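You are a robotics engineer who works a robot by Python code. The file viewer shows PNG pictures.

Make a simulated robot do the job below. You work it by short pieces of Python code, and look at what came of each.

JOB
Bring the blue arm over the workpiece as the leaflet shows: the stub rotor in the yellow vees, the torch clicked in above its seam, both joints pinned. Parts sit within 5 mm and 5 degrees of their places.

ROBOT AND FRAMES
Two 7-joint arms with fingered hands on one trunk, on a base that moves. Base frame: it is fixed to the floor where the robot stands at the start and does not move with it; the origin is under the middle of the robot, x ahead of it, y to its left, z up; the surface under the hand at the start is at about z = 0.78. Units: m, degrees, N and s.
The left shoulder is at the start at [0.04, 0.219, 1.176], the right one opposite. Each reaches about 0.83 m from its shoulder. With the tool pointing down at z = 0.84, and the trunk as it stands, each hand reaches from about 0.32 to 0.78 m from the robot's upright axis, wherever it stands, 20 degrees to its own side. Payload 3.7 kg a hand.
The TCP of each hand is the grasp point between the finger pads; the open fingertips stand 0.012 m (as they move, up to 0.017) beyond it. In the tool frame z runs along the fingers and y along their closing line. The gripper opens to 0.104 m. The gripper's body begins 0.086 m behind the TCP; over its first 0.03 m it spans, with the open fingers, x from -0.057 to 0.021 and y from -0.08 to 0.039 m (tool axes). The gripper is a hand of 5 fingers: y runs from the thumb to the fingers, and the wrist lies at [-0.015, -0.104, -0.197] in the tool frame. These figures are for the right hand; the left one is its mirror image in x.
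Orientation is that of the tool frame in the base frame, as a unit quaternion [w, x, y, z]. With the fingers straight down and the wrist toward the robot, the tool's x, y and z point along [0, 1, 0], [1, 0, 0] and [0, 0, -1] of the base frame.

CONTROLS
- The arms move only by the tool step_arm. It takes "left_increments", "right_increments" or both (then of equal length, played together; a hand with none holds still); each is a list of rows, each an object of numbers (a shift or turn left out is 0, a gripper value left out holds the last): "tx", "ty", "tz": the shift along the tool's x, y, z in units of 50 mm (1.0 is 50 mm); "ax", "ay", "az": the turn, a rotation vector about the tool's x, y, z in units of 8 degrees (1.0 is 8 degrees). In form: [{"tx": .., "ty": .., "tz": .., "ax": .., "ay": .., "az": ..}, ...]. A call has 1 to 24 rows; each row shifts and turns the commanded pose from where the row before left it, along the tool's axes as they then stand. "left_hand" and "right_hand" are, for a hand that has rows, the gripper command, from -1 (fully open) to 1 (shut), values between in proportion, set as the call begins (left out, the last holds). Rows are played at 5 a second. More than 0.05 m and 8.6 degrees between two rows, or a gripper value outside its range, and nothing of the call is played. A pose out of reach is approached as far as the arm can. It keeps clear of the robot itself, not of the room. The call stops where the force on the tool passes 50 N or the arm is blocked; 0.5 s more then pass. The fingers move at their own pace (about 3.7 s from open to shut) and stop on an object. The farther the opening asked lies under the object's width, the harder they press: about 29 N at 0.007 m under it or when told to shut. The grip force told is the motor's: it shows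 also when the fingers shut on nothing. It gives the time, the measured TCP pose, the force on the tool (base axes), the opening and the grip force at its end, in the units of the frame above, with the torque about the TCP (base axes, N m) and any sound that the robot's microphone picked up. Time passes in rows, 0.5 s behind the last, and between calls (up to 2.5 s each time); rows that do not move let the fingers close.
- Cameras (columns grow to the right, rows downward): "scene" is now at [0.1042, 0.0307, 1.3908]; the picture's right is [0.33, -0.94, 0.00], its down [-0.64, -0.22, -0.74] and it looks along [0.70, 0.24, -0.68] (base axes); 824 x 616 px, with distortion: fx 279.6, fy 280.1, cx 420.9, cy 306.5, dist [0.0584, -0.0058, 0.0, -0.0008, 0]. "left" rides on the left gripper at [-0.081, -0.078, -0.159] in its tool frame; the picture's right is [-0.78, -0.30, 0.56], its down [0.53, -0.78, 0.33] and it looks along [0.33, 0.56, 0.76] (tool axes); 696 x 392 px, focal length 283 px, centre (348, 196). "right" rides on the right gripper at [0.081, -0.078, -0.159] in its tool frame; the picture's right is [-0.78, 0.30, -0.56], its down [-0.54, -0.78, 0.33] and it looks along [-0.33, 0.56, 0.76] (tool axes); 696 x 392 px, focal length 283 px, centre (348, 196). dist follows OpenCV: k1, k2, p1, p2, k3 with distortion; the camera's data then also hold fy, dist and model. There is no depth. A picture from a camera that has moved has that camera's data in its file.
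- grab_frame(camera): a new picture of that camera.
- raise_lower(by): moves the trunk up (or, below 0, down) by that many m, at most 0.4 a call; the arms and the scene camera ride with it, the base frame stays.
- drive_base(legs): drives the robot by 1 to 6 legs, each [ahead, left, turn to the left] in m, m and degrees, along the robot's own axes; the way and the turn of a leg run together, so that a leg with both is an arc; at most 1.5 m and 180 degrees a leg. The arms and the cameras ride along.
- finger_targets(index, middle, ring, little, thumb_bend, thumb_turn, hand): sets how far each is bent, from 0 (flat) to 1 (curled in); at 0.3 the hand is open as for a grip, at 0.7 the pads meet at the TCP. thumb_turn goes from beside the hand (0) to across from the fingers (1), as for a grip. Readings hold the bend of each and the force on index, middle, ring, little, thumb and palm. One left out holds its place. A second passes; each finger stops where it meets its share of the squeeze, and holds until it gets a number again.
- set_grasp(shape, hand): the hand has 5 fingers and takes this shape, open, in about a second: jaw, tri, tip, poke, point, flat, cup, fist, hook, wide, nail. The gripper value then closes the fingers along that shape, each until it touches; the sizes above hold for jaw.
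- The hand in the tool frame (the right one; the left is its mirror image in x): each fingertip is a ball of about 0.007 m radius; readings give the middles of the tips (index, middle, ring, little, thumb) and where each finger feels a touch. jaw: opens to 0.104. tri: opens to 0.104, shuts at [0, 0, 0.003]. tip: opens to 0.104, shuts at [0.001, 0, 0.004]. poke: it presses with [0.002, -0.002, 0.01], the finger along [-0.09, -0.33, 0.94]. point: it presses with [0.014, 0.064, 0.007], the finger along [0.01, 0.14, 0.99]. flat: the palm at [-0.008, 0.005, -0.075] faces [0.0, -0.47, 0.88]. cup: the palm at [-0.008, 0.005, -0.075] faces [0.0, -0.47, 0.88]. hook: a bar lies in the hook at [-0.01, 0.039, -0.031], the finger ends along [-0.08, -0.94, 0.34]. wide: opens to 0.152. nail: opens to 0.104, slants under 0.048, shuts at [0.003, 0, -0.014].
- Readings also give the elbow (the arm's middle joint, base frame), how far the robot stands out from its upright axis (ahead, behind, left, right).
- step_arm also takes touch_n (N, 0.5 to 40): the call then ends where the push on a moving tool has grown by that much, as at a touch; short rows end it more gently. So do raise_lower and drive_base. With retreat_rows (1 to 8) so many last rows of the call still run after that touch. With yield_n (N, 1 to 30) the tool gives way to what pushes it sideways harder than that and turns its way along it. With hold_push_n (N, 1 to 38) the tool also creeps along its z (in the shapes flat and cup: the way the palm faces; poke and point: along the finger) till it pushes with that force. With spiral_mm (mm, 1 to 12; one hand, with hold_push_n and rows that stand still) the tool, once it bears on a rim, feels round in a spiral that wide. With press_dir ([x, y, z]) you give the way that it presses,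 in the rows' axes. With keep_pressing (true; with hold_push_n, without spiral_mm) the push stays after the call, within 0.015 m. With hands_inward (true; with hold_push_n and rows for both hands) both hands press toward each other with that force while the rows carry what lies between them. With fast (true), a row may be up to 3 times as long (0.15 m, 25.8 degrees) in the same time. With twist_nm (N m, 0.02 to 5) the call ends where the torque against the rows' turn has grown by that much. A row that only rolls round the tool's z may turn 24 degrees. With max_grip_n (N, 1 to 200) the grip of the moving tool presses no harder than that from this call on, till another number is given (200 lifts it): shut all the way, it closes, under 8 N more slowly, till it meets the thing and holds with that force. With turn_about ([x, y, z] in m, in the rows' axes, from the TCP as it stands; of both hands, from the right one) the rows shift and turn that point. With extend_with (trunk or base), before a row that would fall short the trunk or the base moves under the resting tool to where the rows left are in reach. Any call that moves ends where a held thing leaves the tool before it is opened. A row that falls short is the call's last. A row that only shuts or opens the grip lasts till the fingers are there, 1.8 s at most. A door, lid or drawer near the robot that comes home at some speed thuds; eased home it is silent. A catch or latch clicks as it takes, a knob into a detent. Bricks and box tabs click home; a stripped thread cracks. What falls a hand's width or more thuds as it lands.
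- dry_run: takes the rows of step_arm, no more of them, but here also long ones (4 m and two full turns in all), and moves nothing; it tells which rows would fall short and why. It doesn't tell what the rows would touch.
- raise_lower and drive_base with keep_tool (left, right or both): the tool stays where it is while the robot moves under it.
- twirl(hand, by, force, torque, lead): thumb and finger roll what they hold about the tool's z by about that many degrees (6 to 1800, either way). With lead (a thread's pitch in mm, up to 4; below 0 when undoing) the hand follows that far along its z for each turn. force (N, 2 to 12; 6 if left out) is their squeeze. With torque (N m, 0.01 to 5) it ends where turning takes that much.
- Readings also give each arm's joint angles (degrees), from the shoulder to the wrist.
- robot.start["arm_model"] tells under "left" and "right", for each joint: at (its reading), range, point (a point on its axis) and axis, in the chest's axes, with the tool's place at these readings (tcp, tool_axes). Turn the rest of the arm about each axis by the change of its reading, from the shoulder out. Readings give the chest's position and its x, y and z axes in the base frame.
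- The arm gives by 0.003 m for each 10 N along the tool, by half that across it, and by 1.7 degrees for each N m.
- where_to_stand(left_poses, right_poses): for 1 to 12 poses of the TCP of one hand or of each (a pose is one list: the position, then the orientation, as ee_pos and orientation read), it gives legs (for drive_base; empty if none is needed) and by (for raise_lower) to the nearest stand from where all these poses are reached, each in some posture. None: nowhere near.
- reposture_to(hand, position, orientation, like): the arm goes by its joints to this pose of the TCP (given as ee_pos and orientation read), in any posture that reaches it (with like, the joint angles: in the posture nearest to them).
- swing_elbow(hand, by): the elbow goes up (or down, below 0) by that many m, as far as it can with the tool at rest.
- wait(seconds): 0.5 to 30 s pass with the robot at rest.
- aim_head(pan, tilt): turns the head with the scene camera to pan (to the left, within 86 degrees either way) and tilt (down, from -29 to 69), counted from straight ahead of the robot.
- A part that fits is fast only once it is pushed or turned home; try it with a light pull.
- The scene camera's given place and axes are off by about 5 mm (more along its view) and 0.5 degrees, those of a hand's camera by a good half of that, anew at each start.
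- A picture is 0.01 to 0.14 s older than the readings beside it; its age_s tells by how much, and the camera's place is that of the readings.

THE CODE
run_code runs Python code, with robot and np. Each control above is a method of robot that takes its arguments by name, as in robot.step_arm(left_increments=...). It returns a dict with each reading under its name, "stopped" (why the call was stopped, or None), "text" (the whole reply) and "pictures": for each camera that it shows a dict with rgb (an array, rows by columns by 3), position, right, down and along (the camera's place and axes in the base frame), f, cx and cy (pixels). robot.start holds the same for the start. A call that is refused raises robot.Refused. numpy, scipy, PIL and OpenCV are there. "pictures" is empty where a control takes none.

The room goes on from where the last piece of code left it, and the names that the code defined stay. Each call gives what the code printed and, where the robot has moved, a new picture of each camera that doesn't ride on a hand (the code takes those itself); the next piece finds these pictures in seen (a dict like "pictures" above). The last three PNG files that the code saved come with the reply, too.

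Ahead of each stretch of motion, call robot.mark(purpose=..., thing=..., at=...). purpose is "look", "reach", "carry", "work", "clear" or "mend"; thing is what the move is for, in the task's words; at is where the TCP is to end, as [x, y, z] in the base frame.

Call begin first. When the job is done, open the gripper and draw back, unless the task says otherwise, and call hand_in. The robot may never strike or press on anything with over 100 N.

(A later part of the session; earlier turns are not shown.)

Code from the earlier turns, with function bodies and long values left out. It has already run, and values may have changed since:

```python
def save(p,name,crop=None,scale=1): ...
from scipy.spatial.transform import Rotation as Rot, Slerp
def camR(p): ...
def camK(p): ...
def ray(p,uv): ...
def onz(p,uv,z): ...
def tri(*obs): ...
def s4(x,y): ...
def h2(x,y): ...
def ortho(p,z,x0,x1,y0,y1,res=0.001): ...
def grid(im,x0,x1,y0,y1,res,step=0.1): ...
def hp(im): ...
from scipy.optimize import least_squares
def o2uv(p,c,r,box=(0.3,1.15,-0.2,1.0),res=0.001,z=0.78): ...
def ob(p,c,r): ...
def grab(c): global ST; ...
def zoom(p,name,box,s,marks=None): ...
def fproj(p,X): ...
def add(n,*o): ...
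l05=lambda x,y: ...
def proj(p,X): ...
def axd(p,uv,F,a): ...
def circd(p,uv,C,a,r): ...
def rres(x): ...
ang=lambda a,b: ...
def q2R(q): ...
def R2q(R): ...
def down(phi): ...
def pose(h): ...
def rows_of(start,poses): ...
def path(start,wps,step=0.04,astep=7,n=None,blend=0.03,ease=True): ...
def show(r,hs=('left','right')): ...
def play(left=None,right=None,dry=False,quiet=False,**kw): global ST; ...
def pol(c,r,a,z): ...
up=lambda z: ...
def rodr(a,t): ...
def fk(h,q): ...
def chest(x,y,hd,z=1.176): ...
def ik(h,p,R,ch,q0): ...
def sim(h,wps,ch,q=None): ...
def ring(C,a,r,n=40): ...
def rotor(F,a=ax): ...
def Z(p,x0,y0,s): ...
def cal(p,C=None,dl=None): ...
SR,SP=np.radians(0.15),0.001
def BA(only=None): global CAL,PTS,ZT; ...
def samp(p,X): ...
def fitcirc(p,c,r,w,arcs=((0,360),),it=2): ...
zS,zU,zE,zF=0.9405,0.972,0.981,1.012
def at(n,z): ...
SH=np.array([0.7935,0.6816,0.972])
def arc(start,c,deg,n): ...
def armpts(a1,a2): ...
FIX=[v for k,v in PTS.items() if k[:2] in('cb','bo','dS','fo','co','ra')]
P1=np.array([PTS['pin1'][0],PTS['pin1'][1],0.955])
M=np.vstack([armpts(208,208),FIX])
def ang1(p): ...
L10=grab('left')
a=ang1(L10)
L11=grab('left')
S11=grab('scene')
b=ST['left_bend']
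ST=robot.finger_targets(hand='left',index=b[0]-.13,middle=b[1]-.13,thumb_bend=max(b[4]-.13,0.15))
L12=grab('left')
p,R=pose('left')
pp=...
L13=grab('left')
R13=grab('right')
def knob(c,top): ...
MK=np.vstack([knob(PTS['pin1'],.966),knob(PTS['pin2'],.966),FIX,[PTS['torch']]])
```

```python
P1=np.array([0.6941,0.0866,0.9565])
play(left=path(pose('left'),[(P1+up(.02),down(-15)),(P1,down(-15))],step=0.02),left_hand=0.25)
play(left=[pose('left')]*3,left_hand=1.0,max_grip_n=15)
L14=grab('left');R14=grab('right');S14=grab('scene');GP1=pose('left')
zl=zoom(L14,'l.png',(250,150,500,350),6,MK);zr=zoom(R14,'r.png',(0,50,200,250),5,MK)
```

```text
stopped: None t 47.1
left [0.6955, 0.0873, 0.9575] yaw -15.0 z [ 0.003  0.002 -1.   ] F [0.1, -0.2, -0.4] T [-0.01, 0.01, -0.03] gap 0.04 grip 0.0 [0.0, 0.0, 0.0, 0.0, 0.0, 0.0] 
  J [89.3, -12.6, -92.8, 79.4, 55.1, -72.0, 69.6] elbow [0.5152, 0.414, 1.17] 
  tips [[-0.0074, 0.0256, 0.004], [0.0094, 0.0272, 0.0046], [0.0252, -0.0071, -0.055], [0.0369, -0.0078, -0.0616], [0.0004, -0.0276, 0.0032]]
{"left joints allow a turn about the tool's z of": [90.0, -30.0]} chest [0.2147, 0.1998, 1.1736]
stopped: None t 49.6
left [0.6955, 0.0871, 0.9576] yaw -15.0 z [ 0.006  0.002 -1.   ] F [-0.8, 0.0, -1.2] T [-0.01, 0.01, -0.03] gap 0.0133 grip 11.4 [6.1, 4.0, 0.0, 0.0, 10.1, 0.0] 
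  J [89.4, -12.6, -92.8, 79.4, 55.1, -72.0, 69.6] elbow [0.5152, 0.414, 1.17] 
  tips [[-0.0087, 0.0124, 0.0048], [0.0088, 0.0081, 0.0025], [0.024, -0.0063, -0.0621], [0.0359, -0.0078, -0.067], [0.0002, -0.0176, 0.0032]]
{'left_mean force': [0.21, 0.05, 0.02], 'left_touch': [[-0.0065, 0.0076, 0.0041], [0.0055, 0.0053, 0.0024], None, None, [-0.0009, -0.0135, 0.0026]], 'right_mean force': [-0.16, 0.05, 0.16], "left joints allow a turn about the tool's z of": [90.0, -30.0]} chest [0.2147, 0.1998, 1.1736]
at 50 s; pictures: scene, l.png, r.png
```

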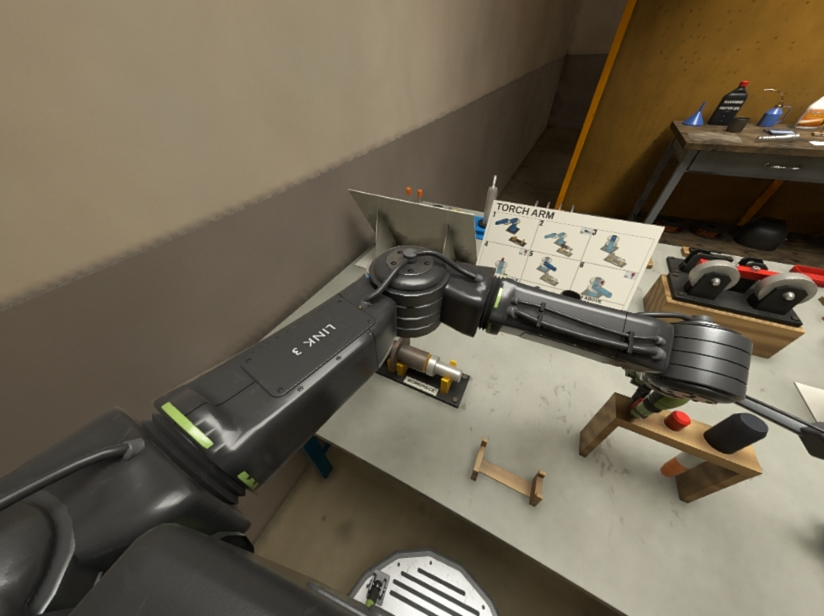

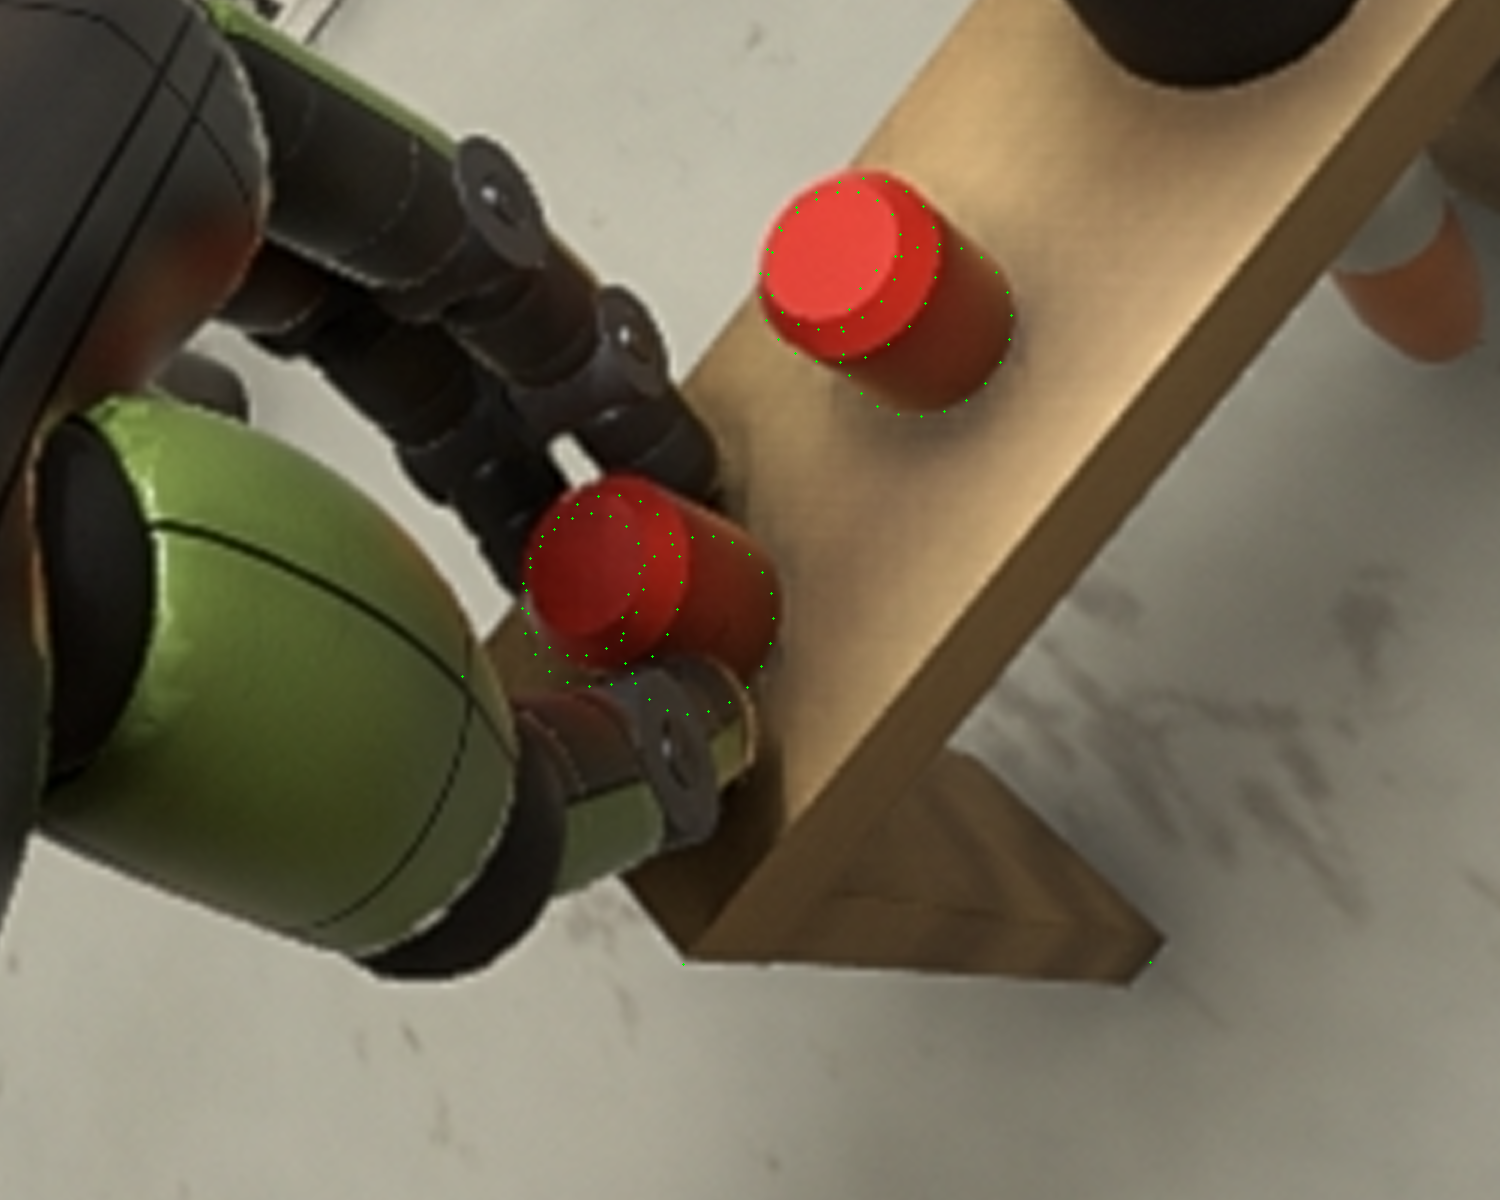

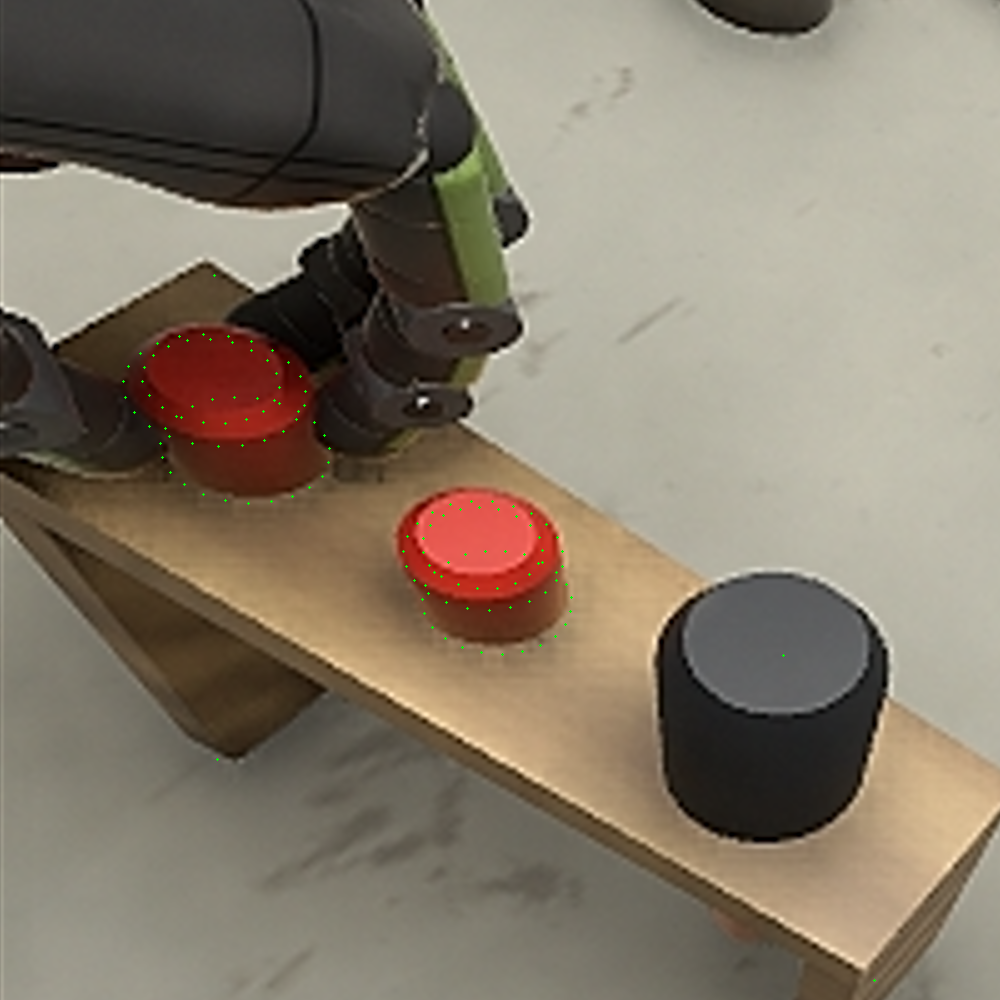

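```python
H1=pol(SH,.047,208.3,zU)
robot.mark(purpose="carry",thing="first pin",at=(H1+up(.017)).tolist())
p,R=pose('left')
pp=[(p+up(.006),R),(p+up(.02),R)]+path((p+up(.02),R),[(p+up(.055),R),(p+[0,.005,.10],down(-13)),(H1+up(.11),down(45)),(H1+up(.078),down(45))],step=0.042,blend=.04)
print(len(pp));play(left=pp)
L15=grab('left');S15=grab('scene')
zl=zoom(L15,'l.png',(280,150,560,392),5,M);zs=zoom(S15,'s.png',(335,215,435,315),12,M)
```

```text
20
stopped: None t 54.0
left [0.7531, 0.6598, 1.0515] yaw 44.7 z [ 0.001  0.002 -1.   ] F [-0.4, -0.7, -1.2] T [0.01, -0.03, 0.03] gap 0.0132 grip 15.0 [8.9, 7.3, 0.0, 0.1, 13.9, 0.0] 
  J [98.1, 42.7, -89.3, 76.7, 60.8, -81.5, 65.8] elbow [0.3869, 0.6823, 1.2123] 
  tips [[-0.0082, 0.0116, 0.0042], [0.0088, 0.0081, 0.0025], [0.0251, -0.0039, -0.0659], [0.0369, -0.0051, -0.0704], [0.0003, -0.0168, 0.0027]]
{'left_touch': [[-0.006, 0.0078, 0.0038], [0.0057, 0.0053, 0.0038], None, None, [-0.0018, -0.0112, 0.0027]], "left joints allow a turn about the tool's z of": [100.0, -70.0]} chest [0.2143, 0.2041, 1.1758]
at 54 s; pictures: scene, l.png, s.png
```

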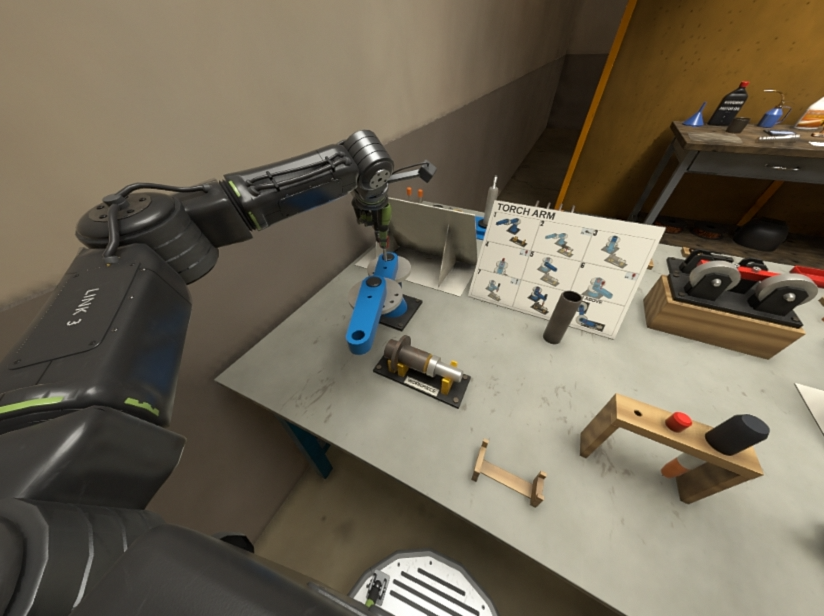

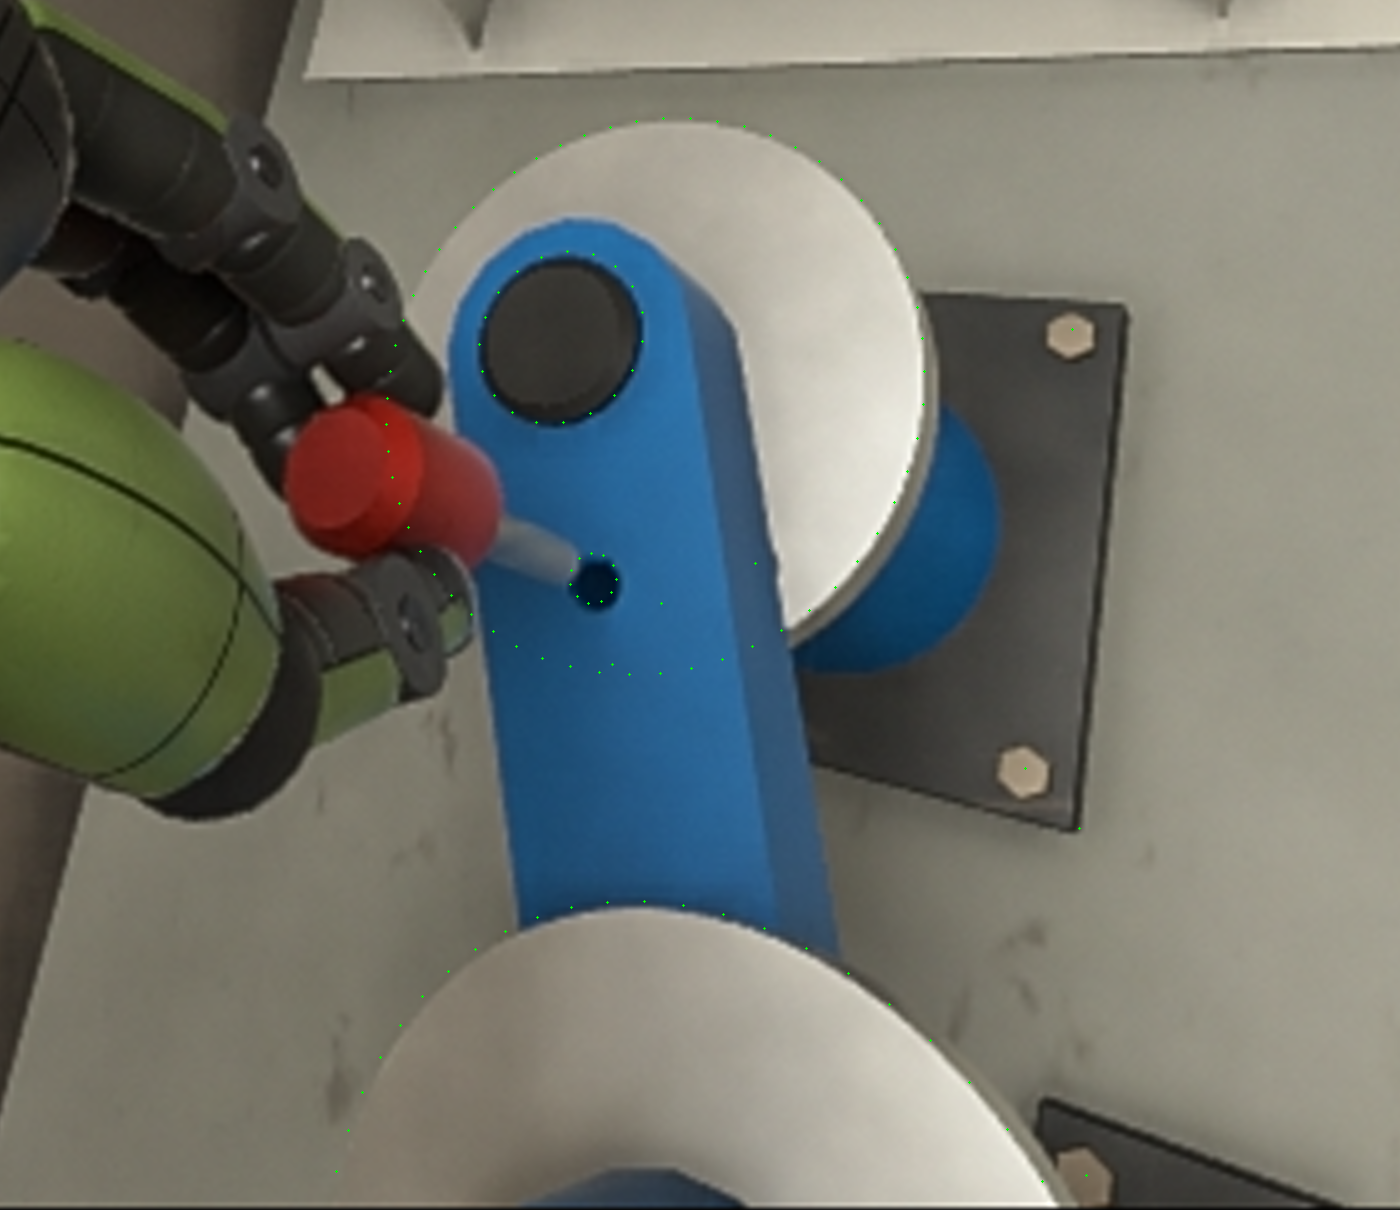

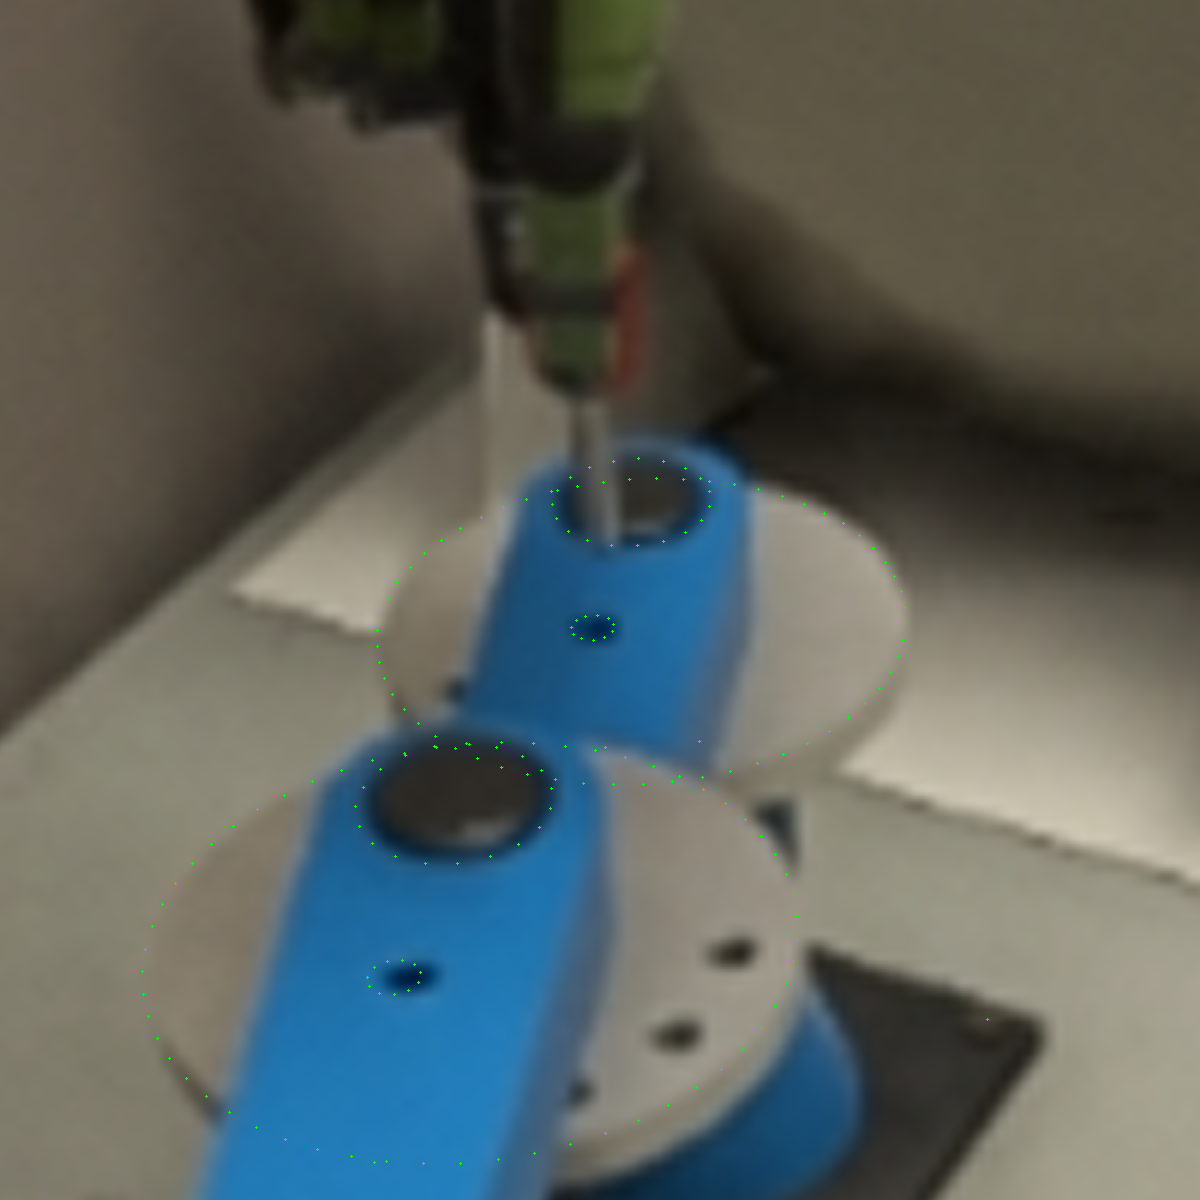

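```python
def fixpose(obs):
    p=obs[0][1][0];X=np.array([o[0] for o in obs]);uv=np.array([o[1][1] for o in obs])
    s=least_squares(lambda d:np.r_[d[:3]/SR,d[3:]/SP,((fproj(cal(p,None,d),X)-uv)/0.3).ravel()],np.zeros(6),x_scale=1e-3);p['dl']=s.x
    print(p['cam'],np.degrees(s.x[:3]).round(2),(s.x[3:]*1000).round(1),(s.fun[6:]*.3).round(1))
fixpose([(H1,zl(596,585)),(PTS['cbBR'],zl(1070,334)),(PTS['cbFR'],zl(1023,772)),(pol(SH,0,0,zU+.001),zl(561,340))])
fixpose([(H1,zs(597,629)),(pol(SH,.1602,208.3,1.0155),zs(459,793))])
za=zoom(L15,'l.png',(330,220,415,285),16);zb=zoom(S15,'s.png',(365,228,405,275),24)
```

```text
left [-0.11 -0.07 -0.02] [0.5 0.7 1.1] [-0.1 -0.3  0.2 -0.1  0.2  0.1 -0.2  0.2]
scene [ 0.03 -0.    0.03] [-0.   0.1  0.1] [-0.1 -0.   0.  -0. ]
at 54 s; pictures: l.png, s.png
```

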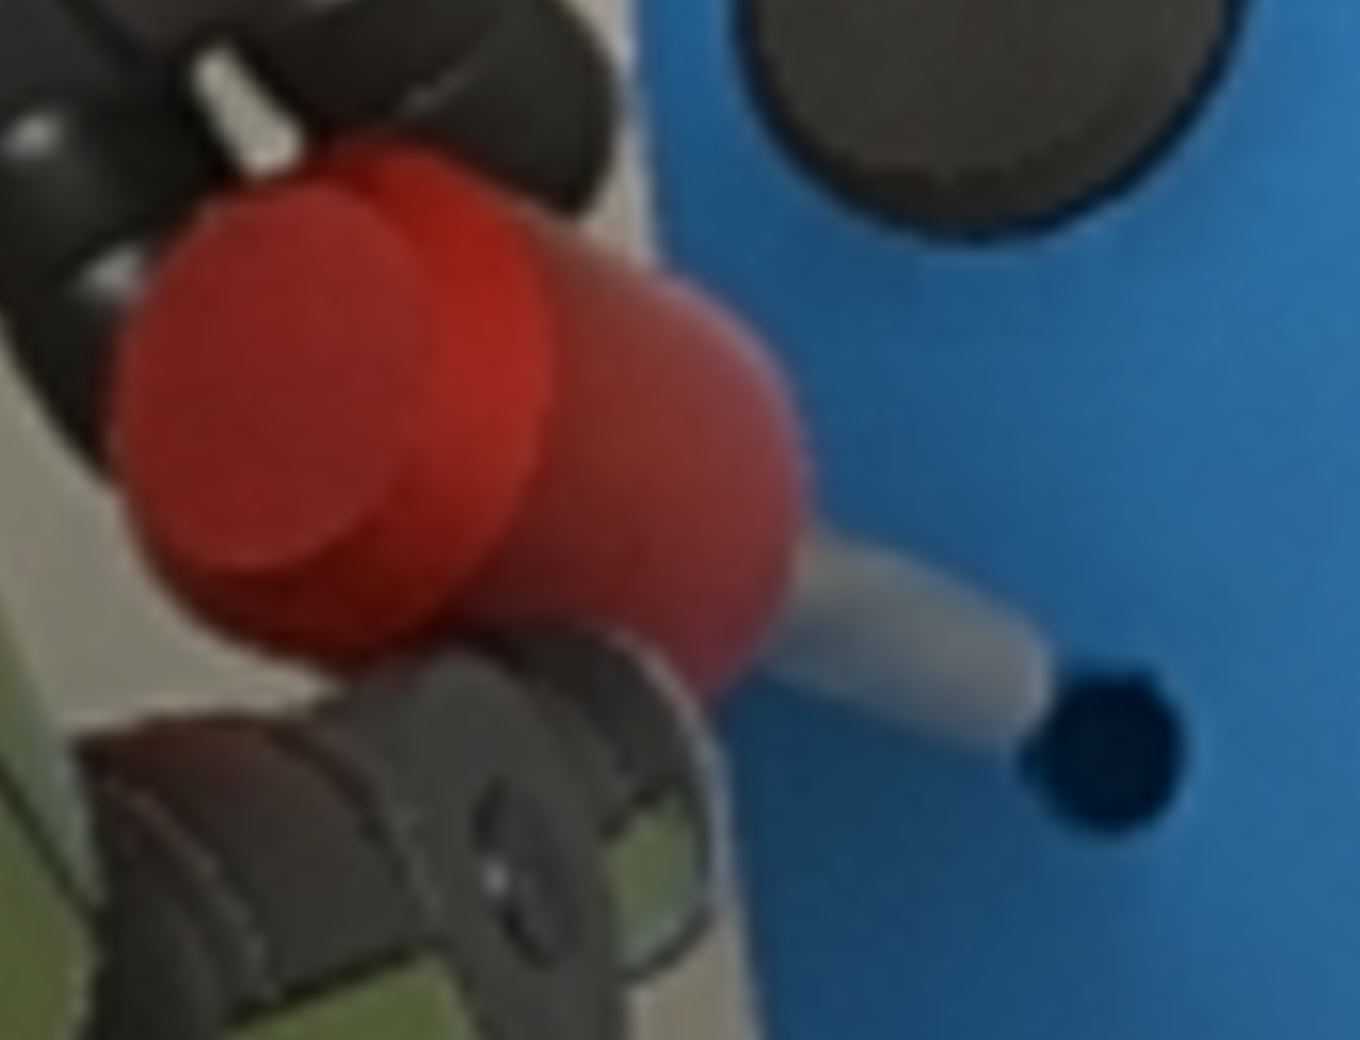

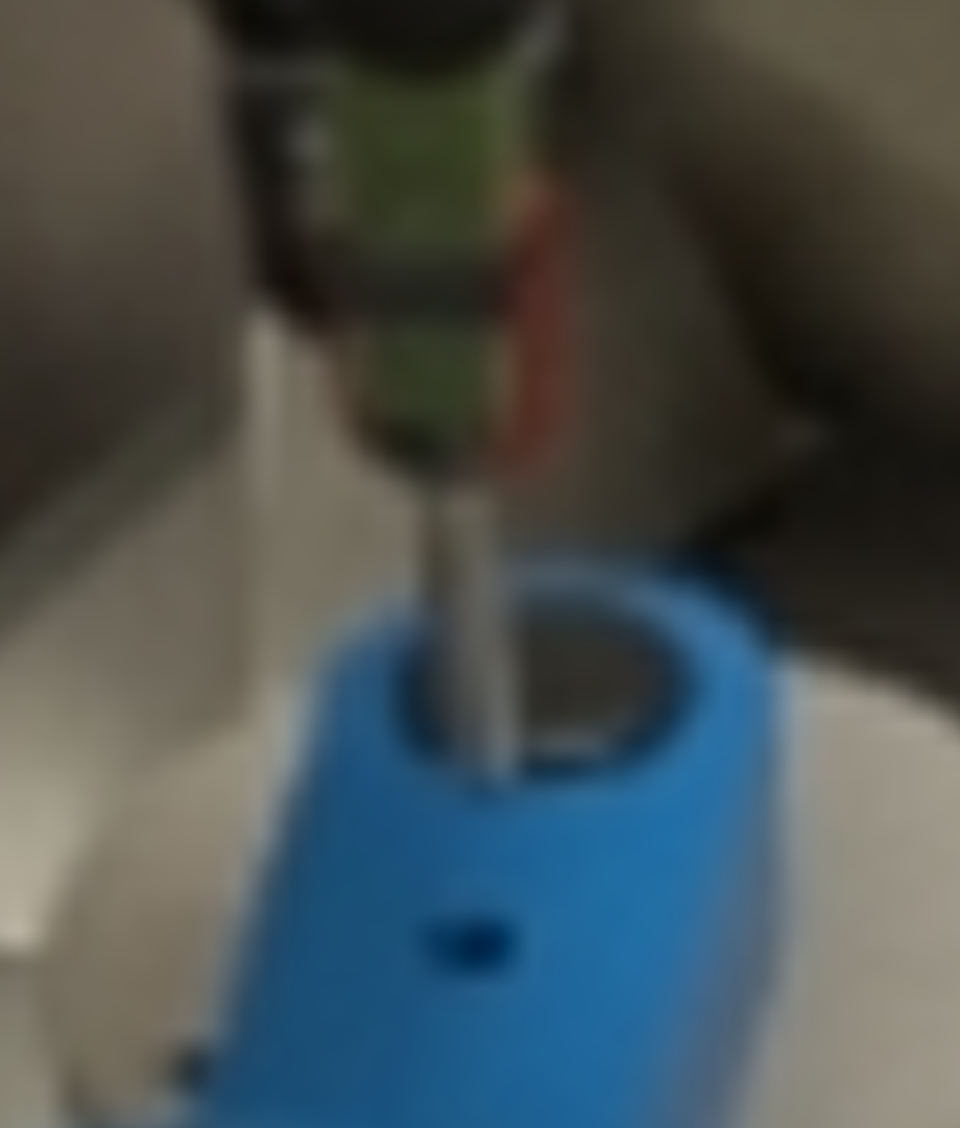

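```python
def fitpin(T0,top,tip,shaft,knobsil,mid,rims=(),L0=.066,rs=.0037,rk=.0108,ztop=None):
    def un(x): a=np.array([x[3],x[4],-1]);return x[:3],a/np.linalg.norm(a)
    def f(x):
        T,a=un(x);r=[]
        sc=lambda p:p['f']/np.linalg.norm(cal(p)['position']-T)
        for p,uv in top: r+=list(fproj(cal(p),T)[0]-uv)
        for p,uv in tip: r+=list((fproj(cal(p),T+a*x[5])[0]-uv)*.5)
        r+=[(axd(p,uv,T,a)-x[6])*sc(p) for p,uv in shaft]+[(axd(p,uv,T,a)-x[7])*sc(p) for p,uv in knobsil]
        for p,uv in mid:
            o,v=ray(cal(p),uv);n=np.cross(v,a);r.append((o-T)@n/np.linalg.norm(n)*sc(p))
        r+=[(x[6]-rs)*300,(x[7]-rk)*600,(x[5]-L0)*30]
        if ztop: r.append((x[2]-ztop)*200)
        return r
    s=least_squares(f,[*T0,0,0,L0,rs,rk],x_scale=1e-3);T,a=un(s.x)
    print('top',T,'tilt deg',np.degrees(a[:2]),'tip',T+a*s.x[5],s.x[5:],np.round(s.fun,1));return T,a,s.x[5]
p,R=pose('left')
T,a,L=fitpin(p+up(.009),[za(277,378)],[za(992,683),zb(485,770)],[za(860,540),za(1000,608),za(770,672),za(960,752),zb(418,520),zb(500,520),zb(520,700)],[za(520,205),za(690,285),za(300,665),zb(577,260),zb(573,400),zb(335,390)],[zb(460,520),zb(478,700)],ztop=p[2]+.009+.001)
print(H1,p)
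```

```text
top [0.7551 0.6558 1.0626] tilt deg [-1.5277  0.2895] tip [0.7533 0.6562 0.994 ] [0.0686 0.0038 0.0109] [ 0.1 -0.2 -0.1 -0.  -0.   0.1  0.1 -0.1 -0.1  0.1  0.3 -0.1  0.2 -0.3
  0.2 -0.3  0.8  0.3  0.3  0.2  0.   0.   0.1  0.1  0.2]
[0.7521 0.6593 0.972 ] [0.7531 0.6598 1.0515]
at 54 s; pictures: none, as the robot has not moved
```

```python
def aligned(h,T,a,L,H,k=1.0):
    p,R=pose(h);tip=T+a*L;w=np.cross(a,[0,0,-1.])*k;D=Rot.from_rotvec(w)
    return tip+D.apply(p-tip)+[H[0]-tip[0],H[1]-tip[1],0],D*R,tip[2]-H[2]
p,R=pose('left');p2,R2_,hgt=aligned('left',T,a,L,H1,0.8);print(p2-p,hgt)
pp=[(p+(p2-p)*.7-up(.005),R2_),(p2-up(.011),R2_),(p2-up(hgt-.003),R2_),(p2-up(hgt+.001),R2_),(p2-up(hgt+.005),R2_),(p2-up(hgt+.012),R2_),(p2-up(hgt+.022),R2_)]
play(left=pp,touch_n=4)
L16=grab('left');S16=grab('scene')
zl=zoom(L16,'l.png',(280,150,560,392),5,M);zs=zoom(S16,'s.png',(335,215,435,315),12,M)
```

```text
[-0.0024  0.0034 -0.    ] 0.021964472841497495
stopped: None t 56.4
left [0.7499, 0.6618, 1.0058] yaw 45.0 z [ 0.019 -0.001 -1.   ] F [-0.7, -1.0, -1.0] T [0.03, 0.03, 0.01] gap 0.0121 grip 15.0 [8.5, 7.9, 0.0, 0.1, 13.1, 0.0] 
  J [93.1, 44.8, -89.8, 79.7, 57.1, -77.1, 69.5] elbow [0.3787, 0.6875, 1.1891] 
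  tips [[-0.0082, 0.0116, 0.0042], [0.0088, 0.0092, 0.0039], [0.0251, -0.0039, -0.0659], [0.0369, -0.0051, -0.0704], [-0.0004, -0.0179, 0.0037]]
{'left_touch': [[-0.0057, 0.0086, 0.0036], [0.0053, 0.0054, 0.004], None, None, [-0.0016, -0.012, 0.0029]], "left joints allow a turn about the tool's z of": [100.0, -80.0]} chest [0.2142, 0.2041, 1.1758]
at 56 s; pictures: scene, l.png, s.png
```

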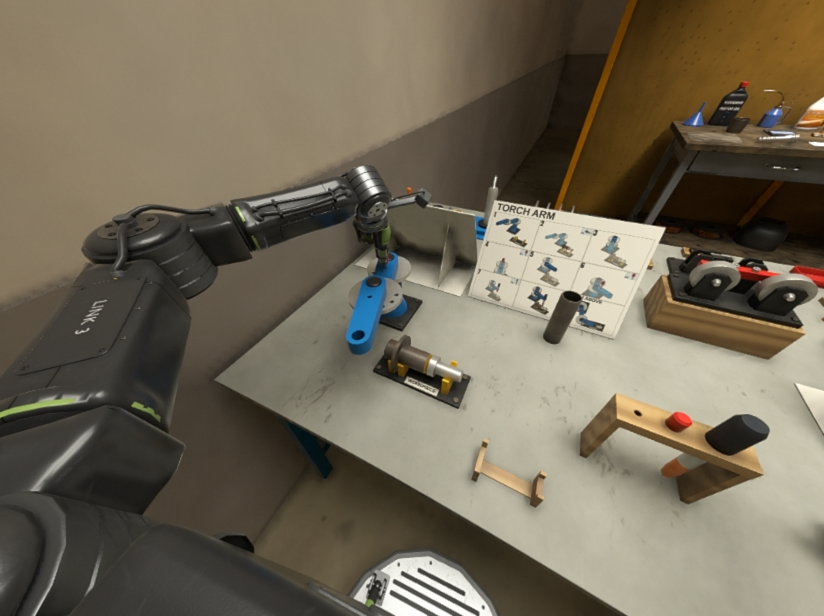

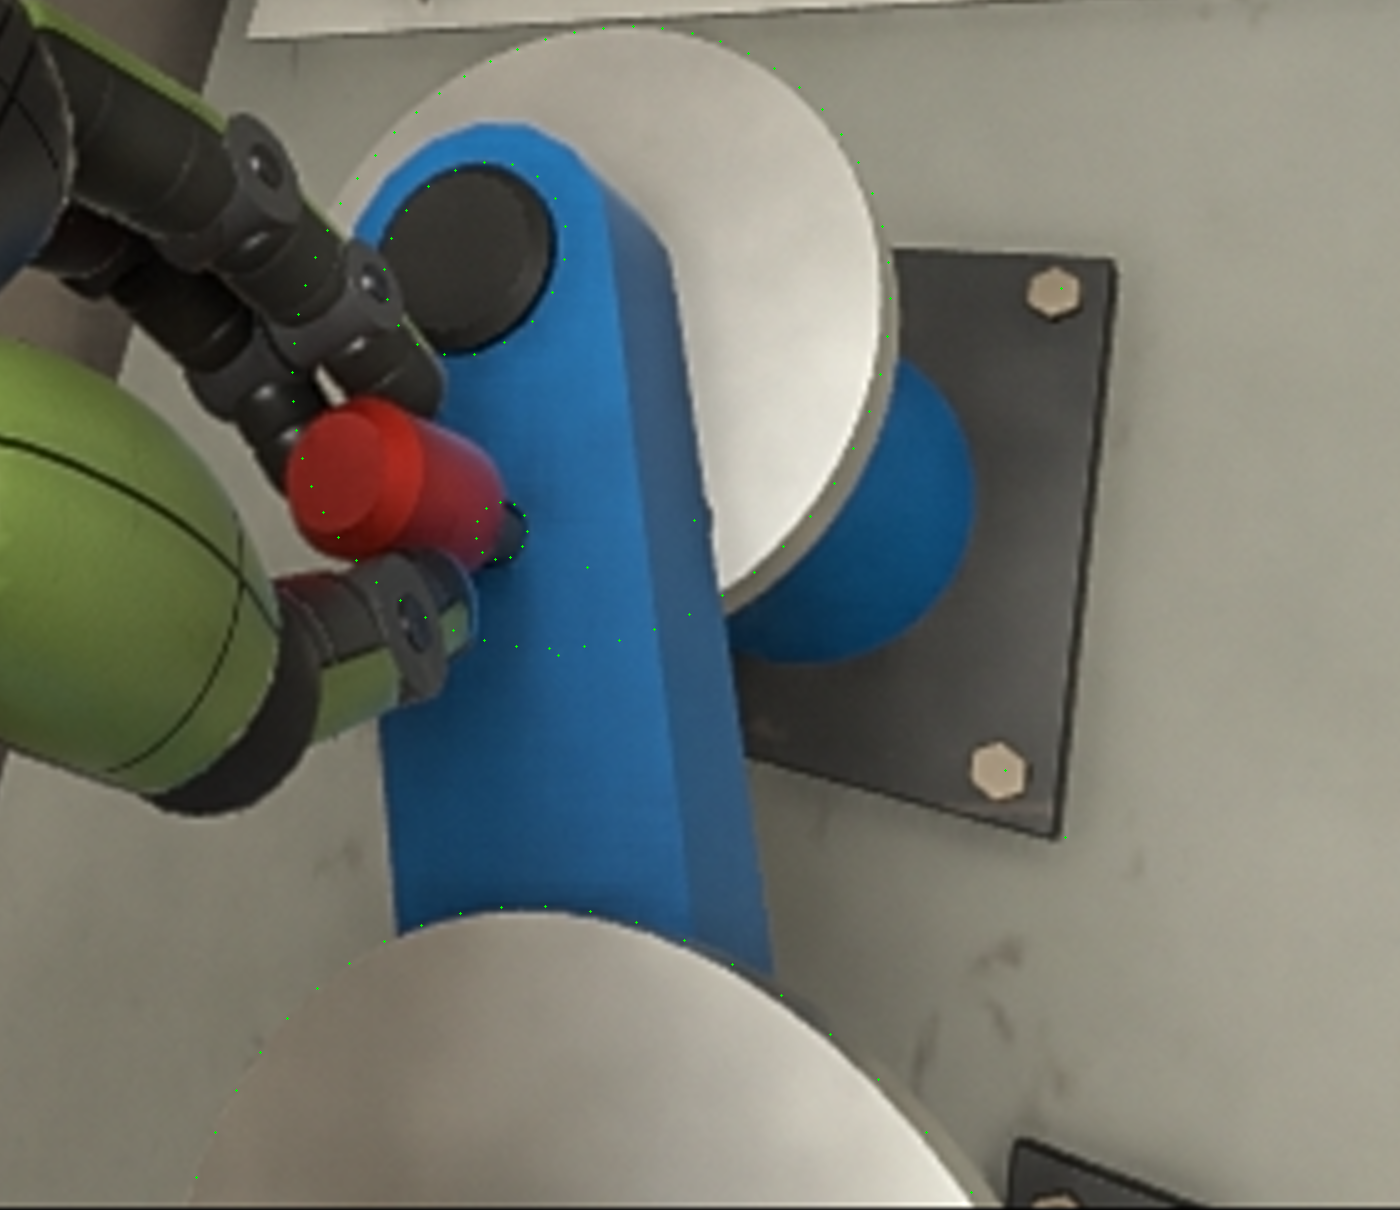

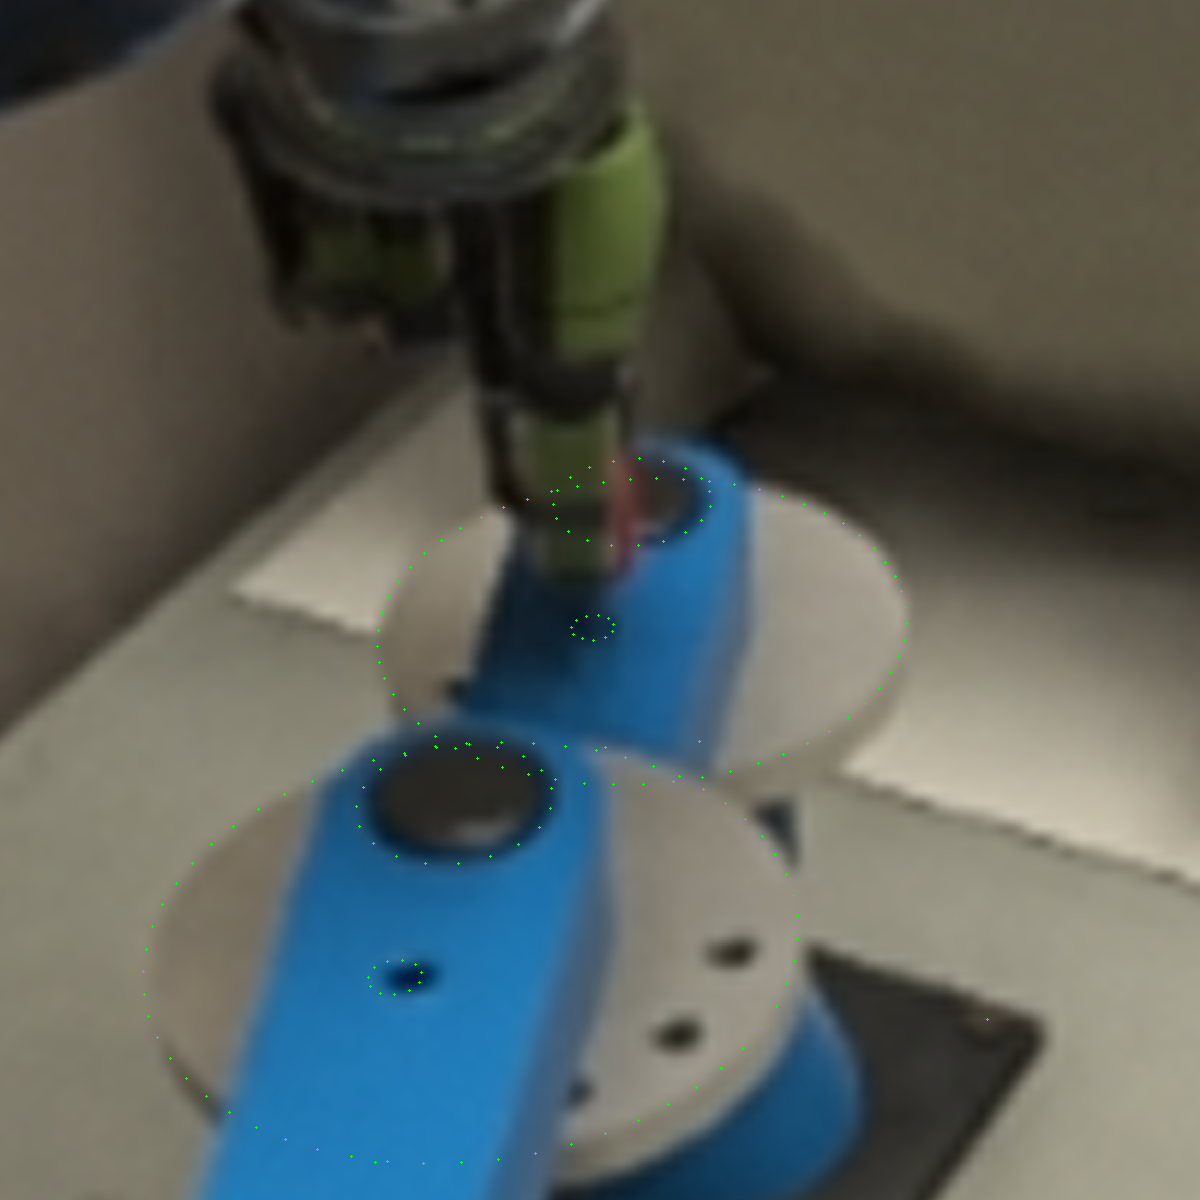

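```python
p,R=pose('left')
robot.mark(purpose="work",thing="first pin",at=(p-up(.018)).tolist())
play(left=[(p-up(z),R) for z in (.005,.009,.013,.016,.018,.020,.022)],touch_n=6)
L17=grab('left');S17=grab('scene')
MM=np.vstack([M,knob(H1,zU+.0265)])
zl=zoom(L17,'l.png',(280,130,560,392),5,MM)
```

```text
stopped: stopped in row 7 (left hand): the force on the tool changed by as much as was asked; the commanded pose now lies on the row's line, as far along as the tool got t 58.4
left [0.7507, 0.662, 0.9903] yaw 44.8 z [ 0.019 -0.001 -1.   ] F [-1.8, -0.5, 2.8] T [-0.04, 0.0, -0.02] gap 0.0126 grip 14.7 [7.8, 6.1, 0.1, 0.0, 13.7, 0.0] 
  J [91.2, 44.7, -89.9, 79.6, 55.8, -75.8, 70.3] elbow [0.3811, 0.6845, 1.18] 
  tips [[-0.0102, 0.0105, 0.004], [0.01, 0.009, 0.0034], [0.0251, -0.0039, -0.0659], [0.0369, -0.0051, -0.0704], [0.0011, -0.017, 0.003]]
{'left_touch': [[-0.0073, 0.0076, 0.0033], [0.0057, 0.0062, 0.0049], None, None, [-0.0004, -0.0121, 0.0033]], "left joints allow a turn about the tool's z of": [100.0, -70.0], 'stopped in row 7 (left hand)': "the force on the tool changed by as much as was asked; the commanded pose now lies on the row's line, as far along as the tool got"} chest [0.2124, 0.2035, 1.1755]
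at 58 s; pictures: scene, l.png
```

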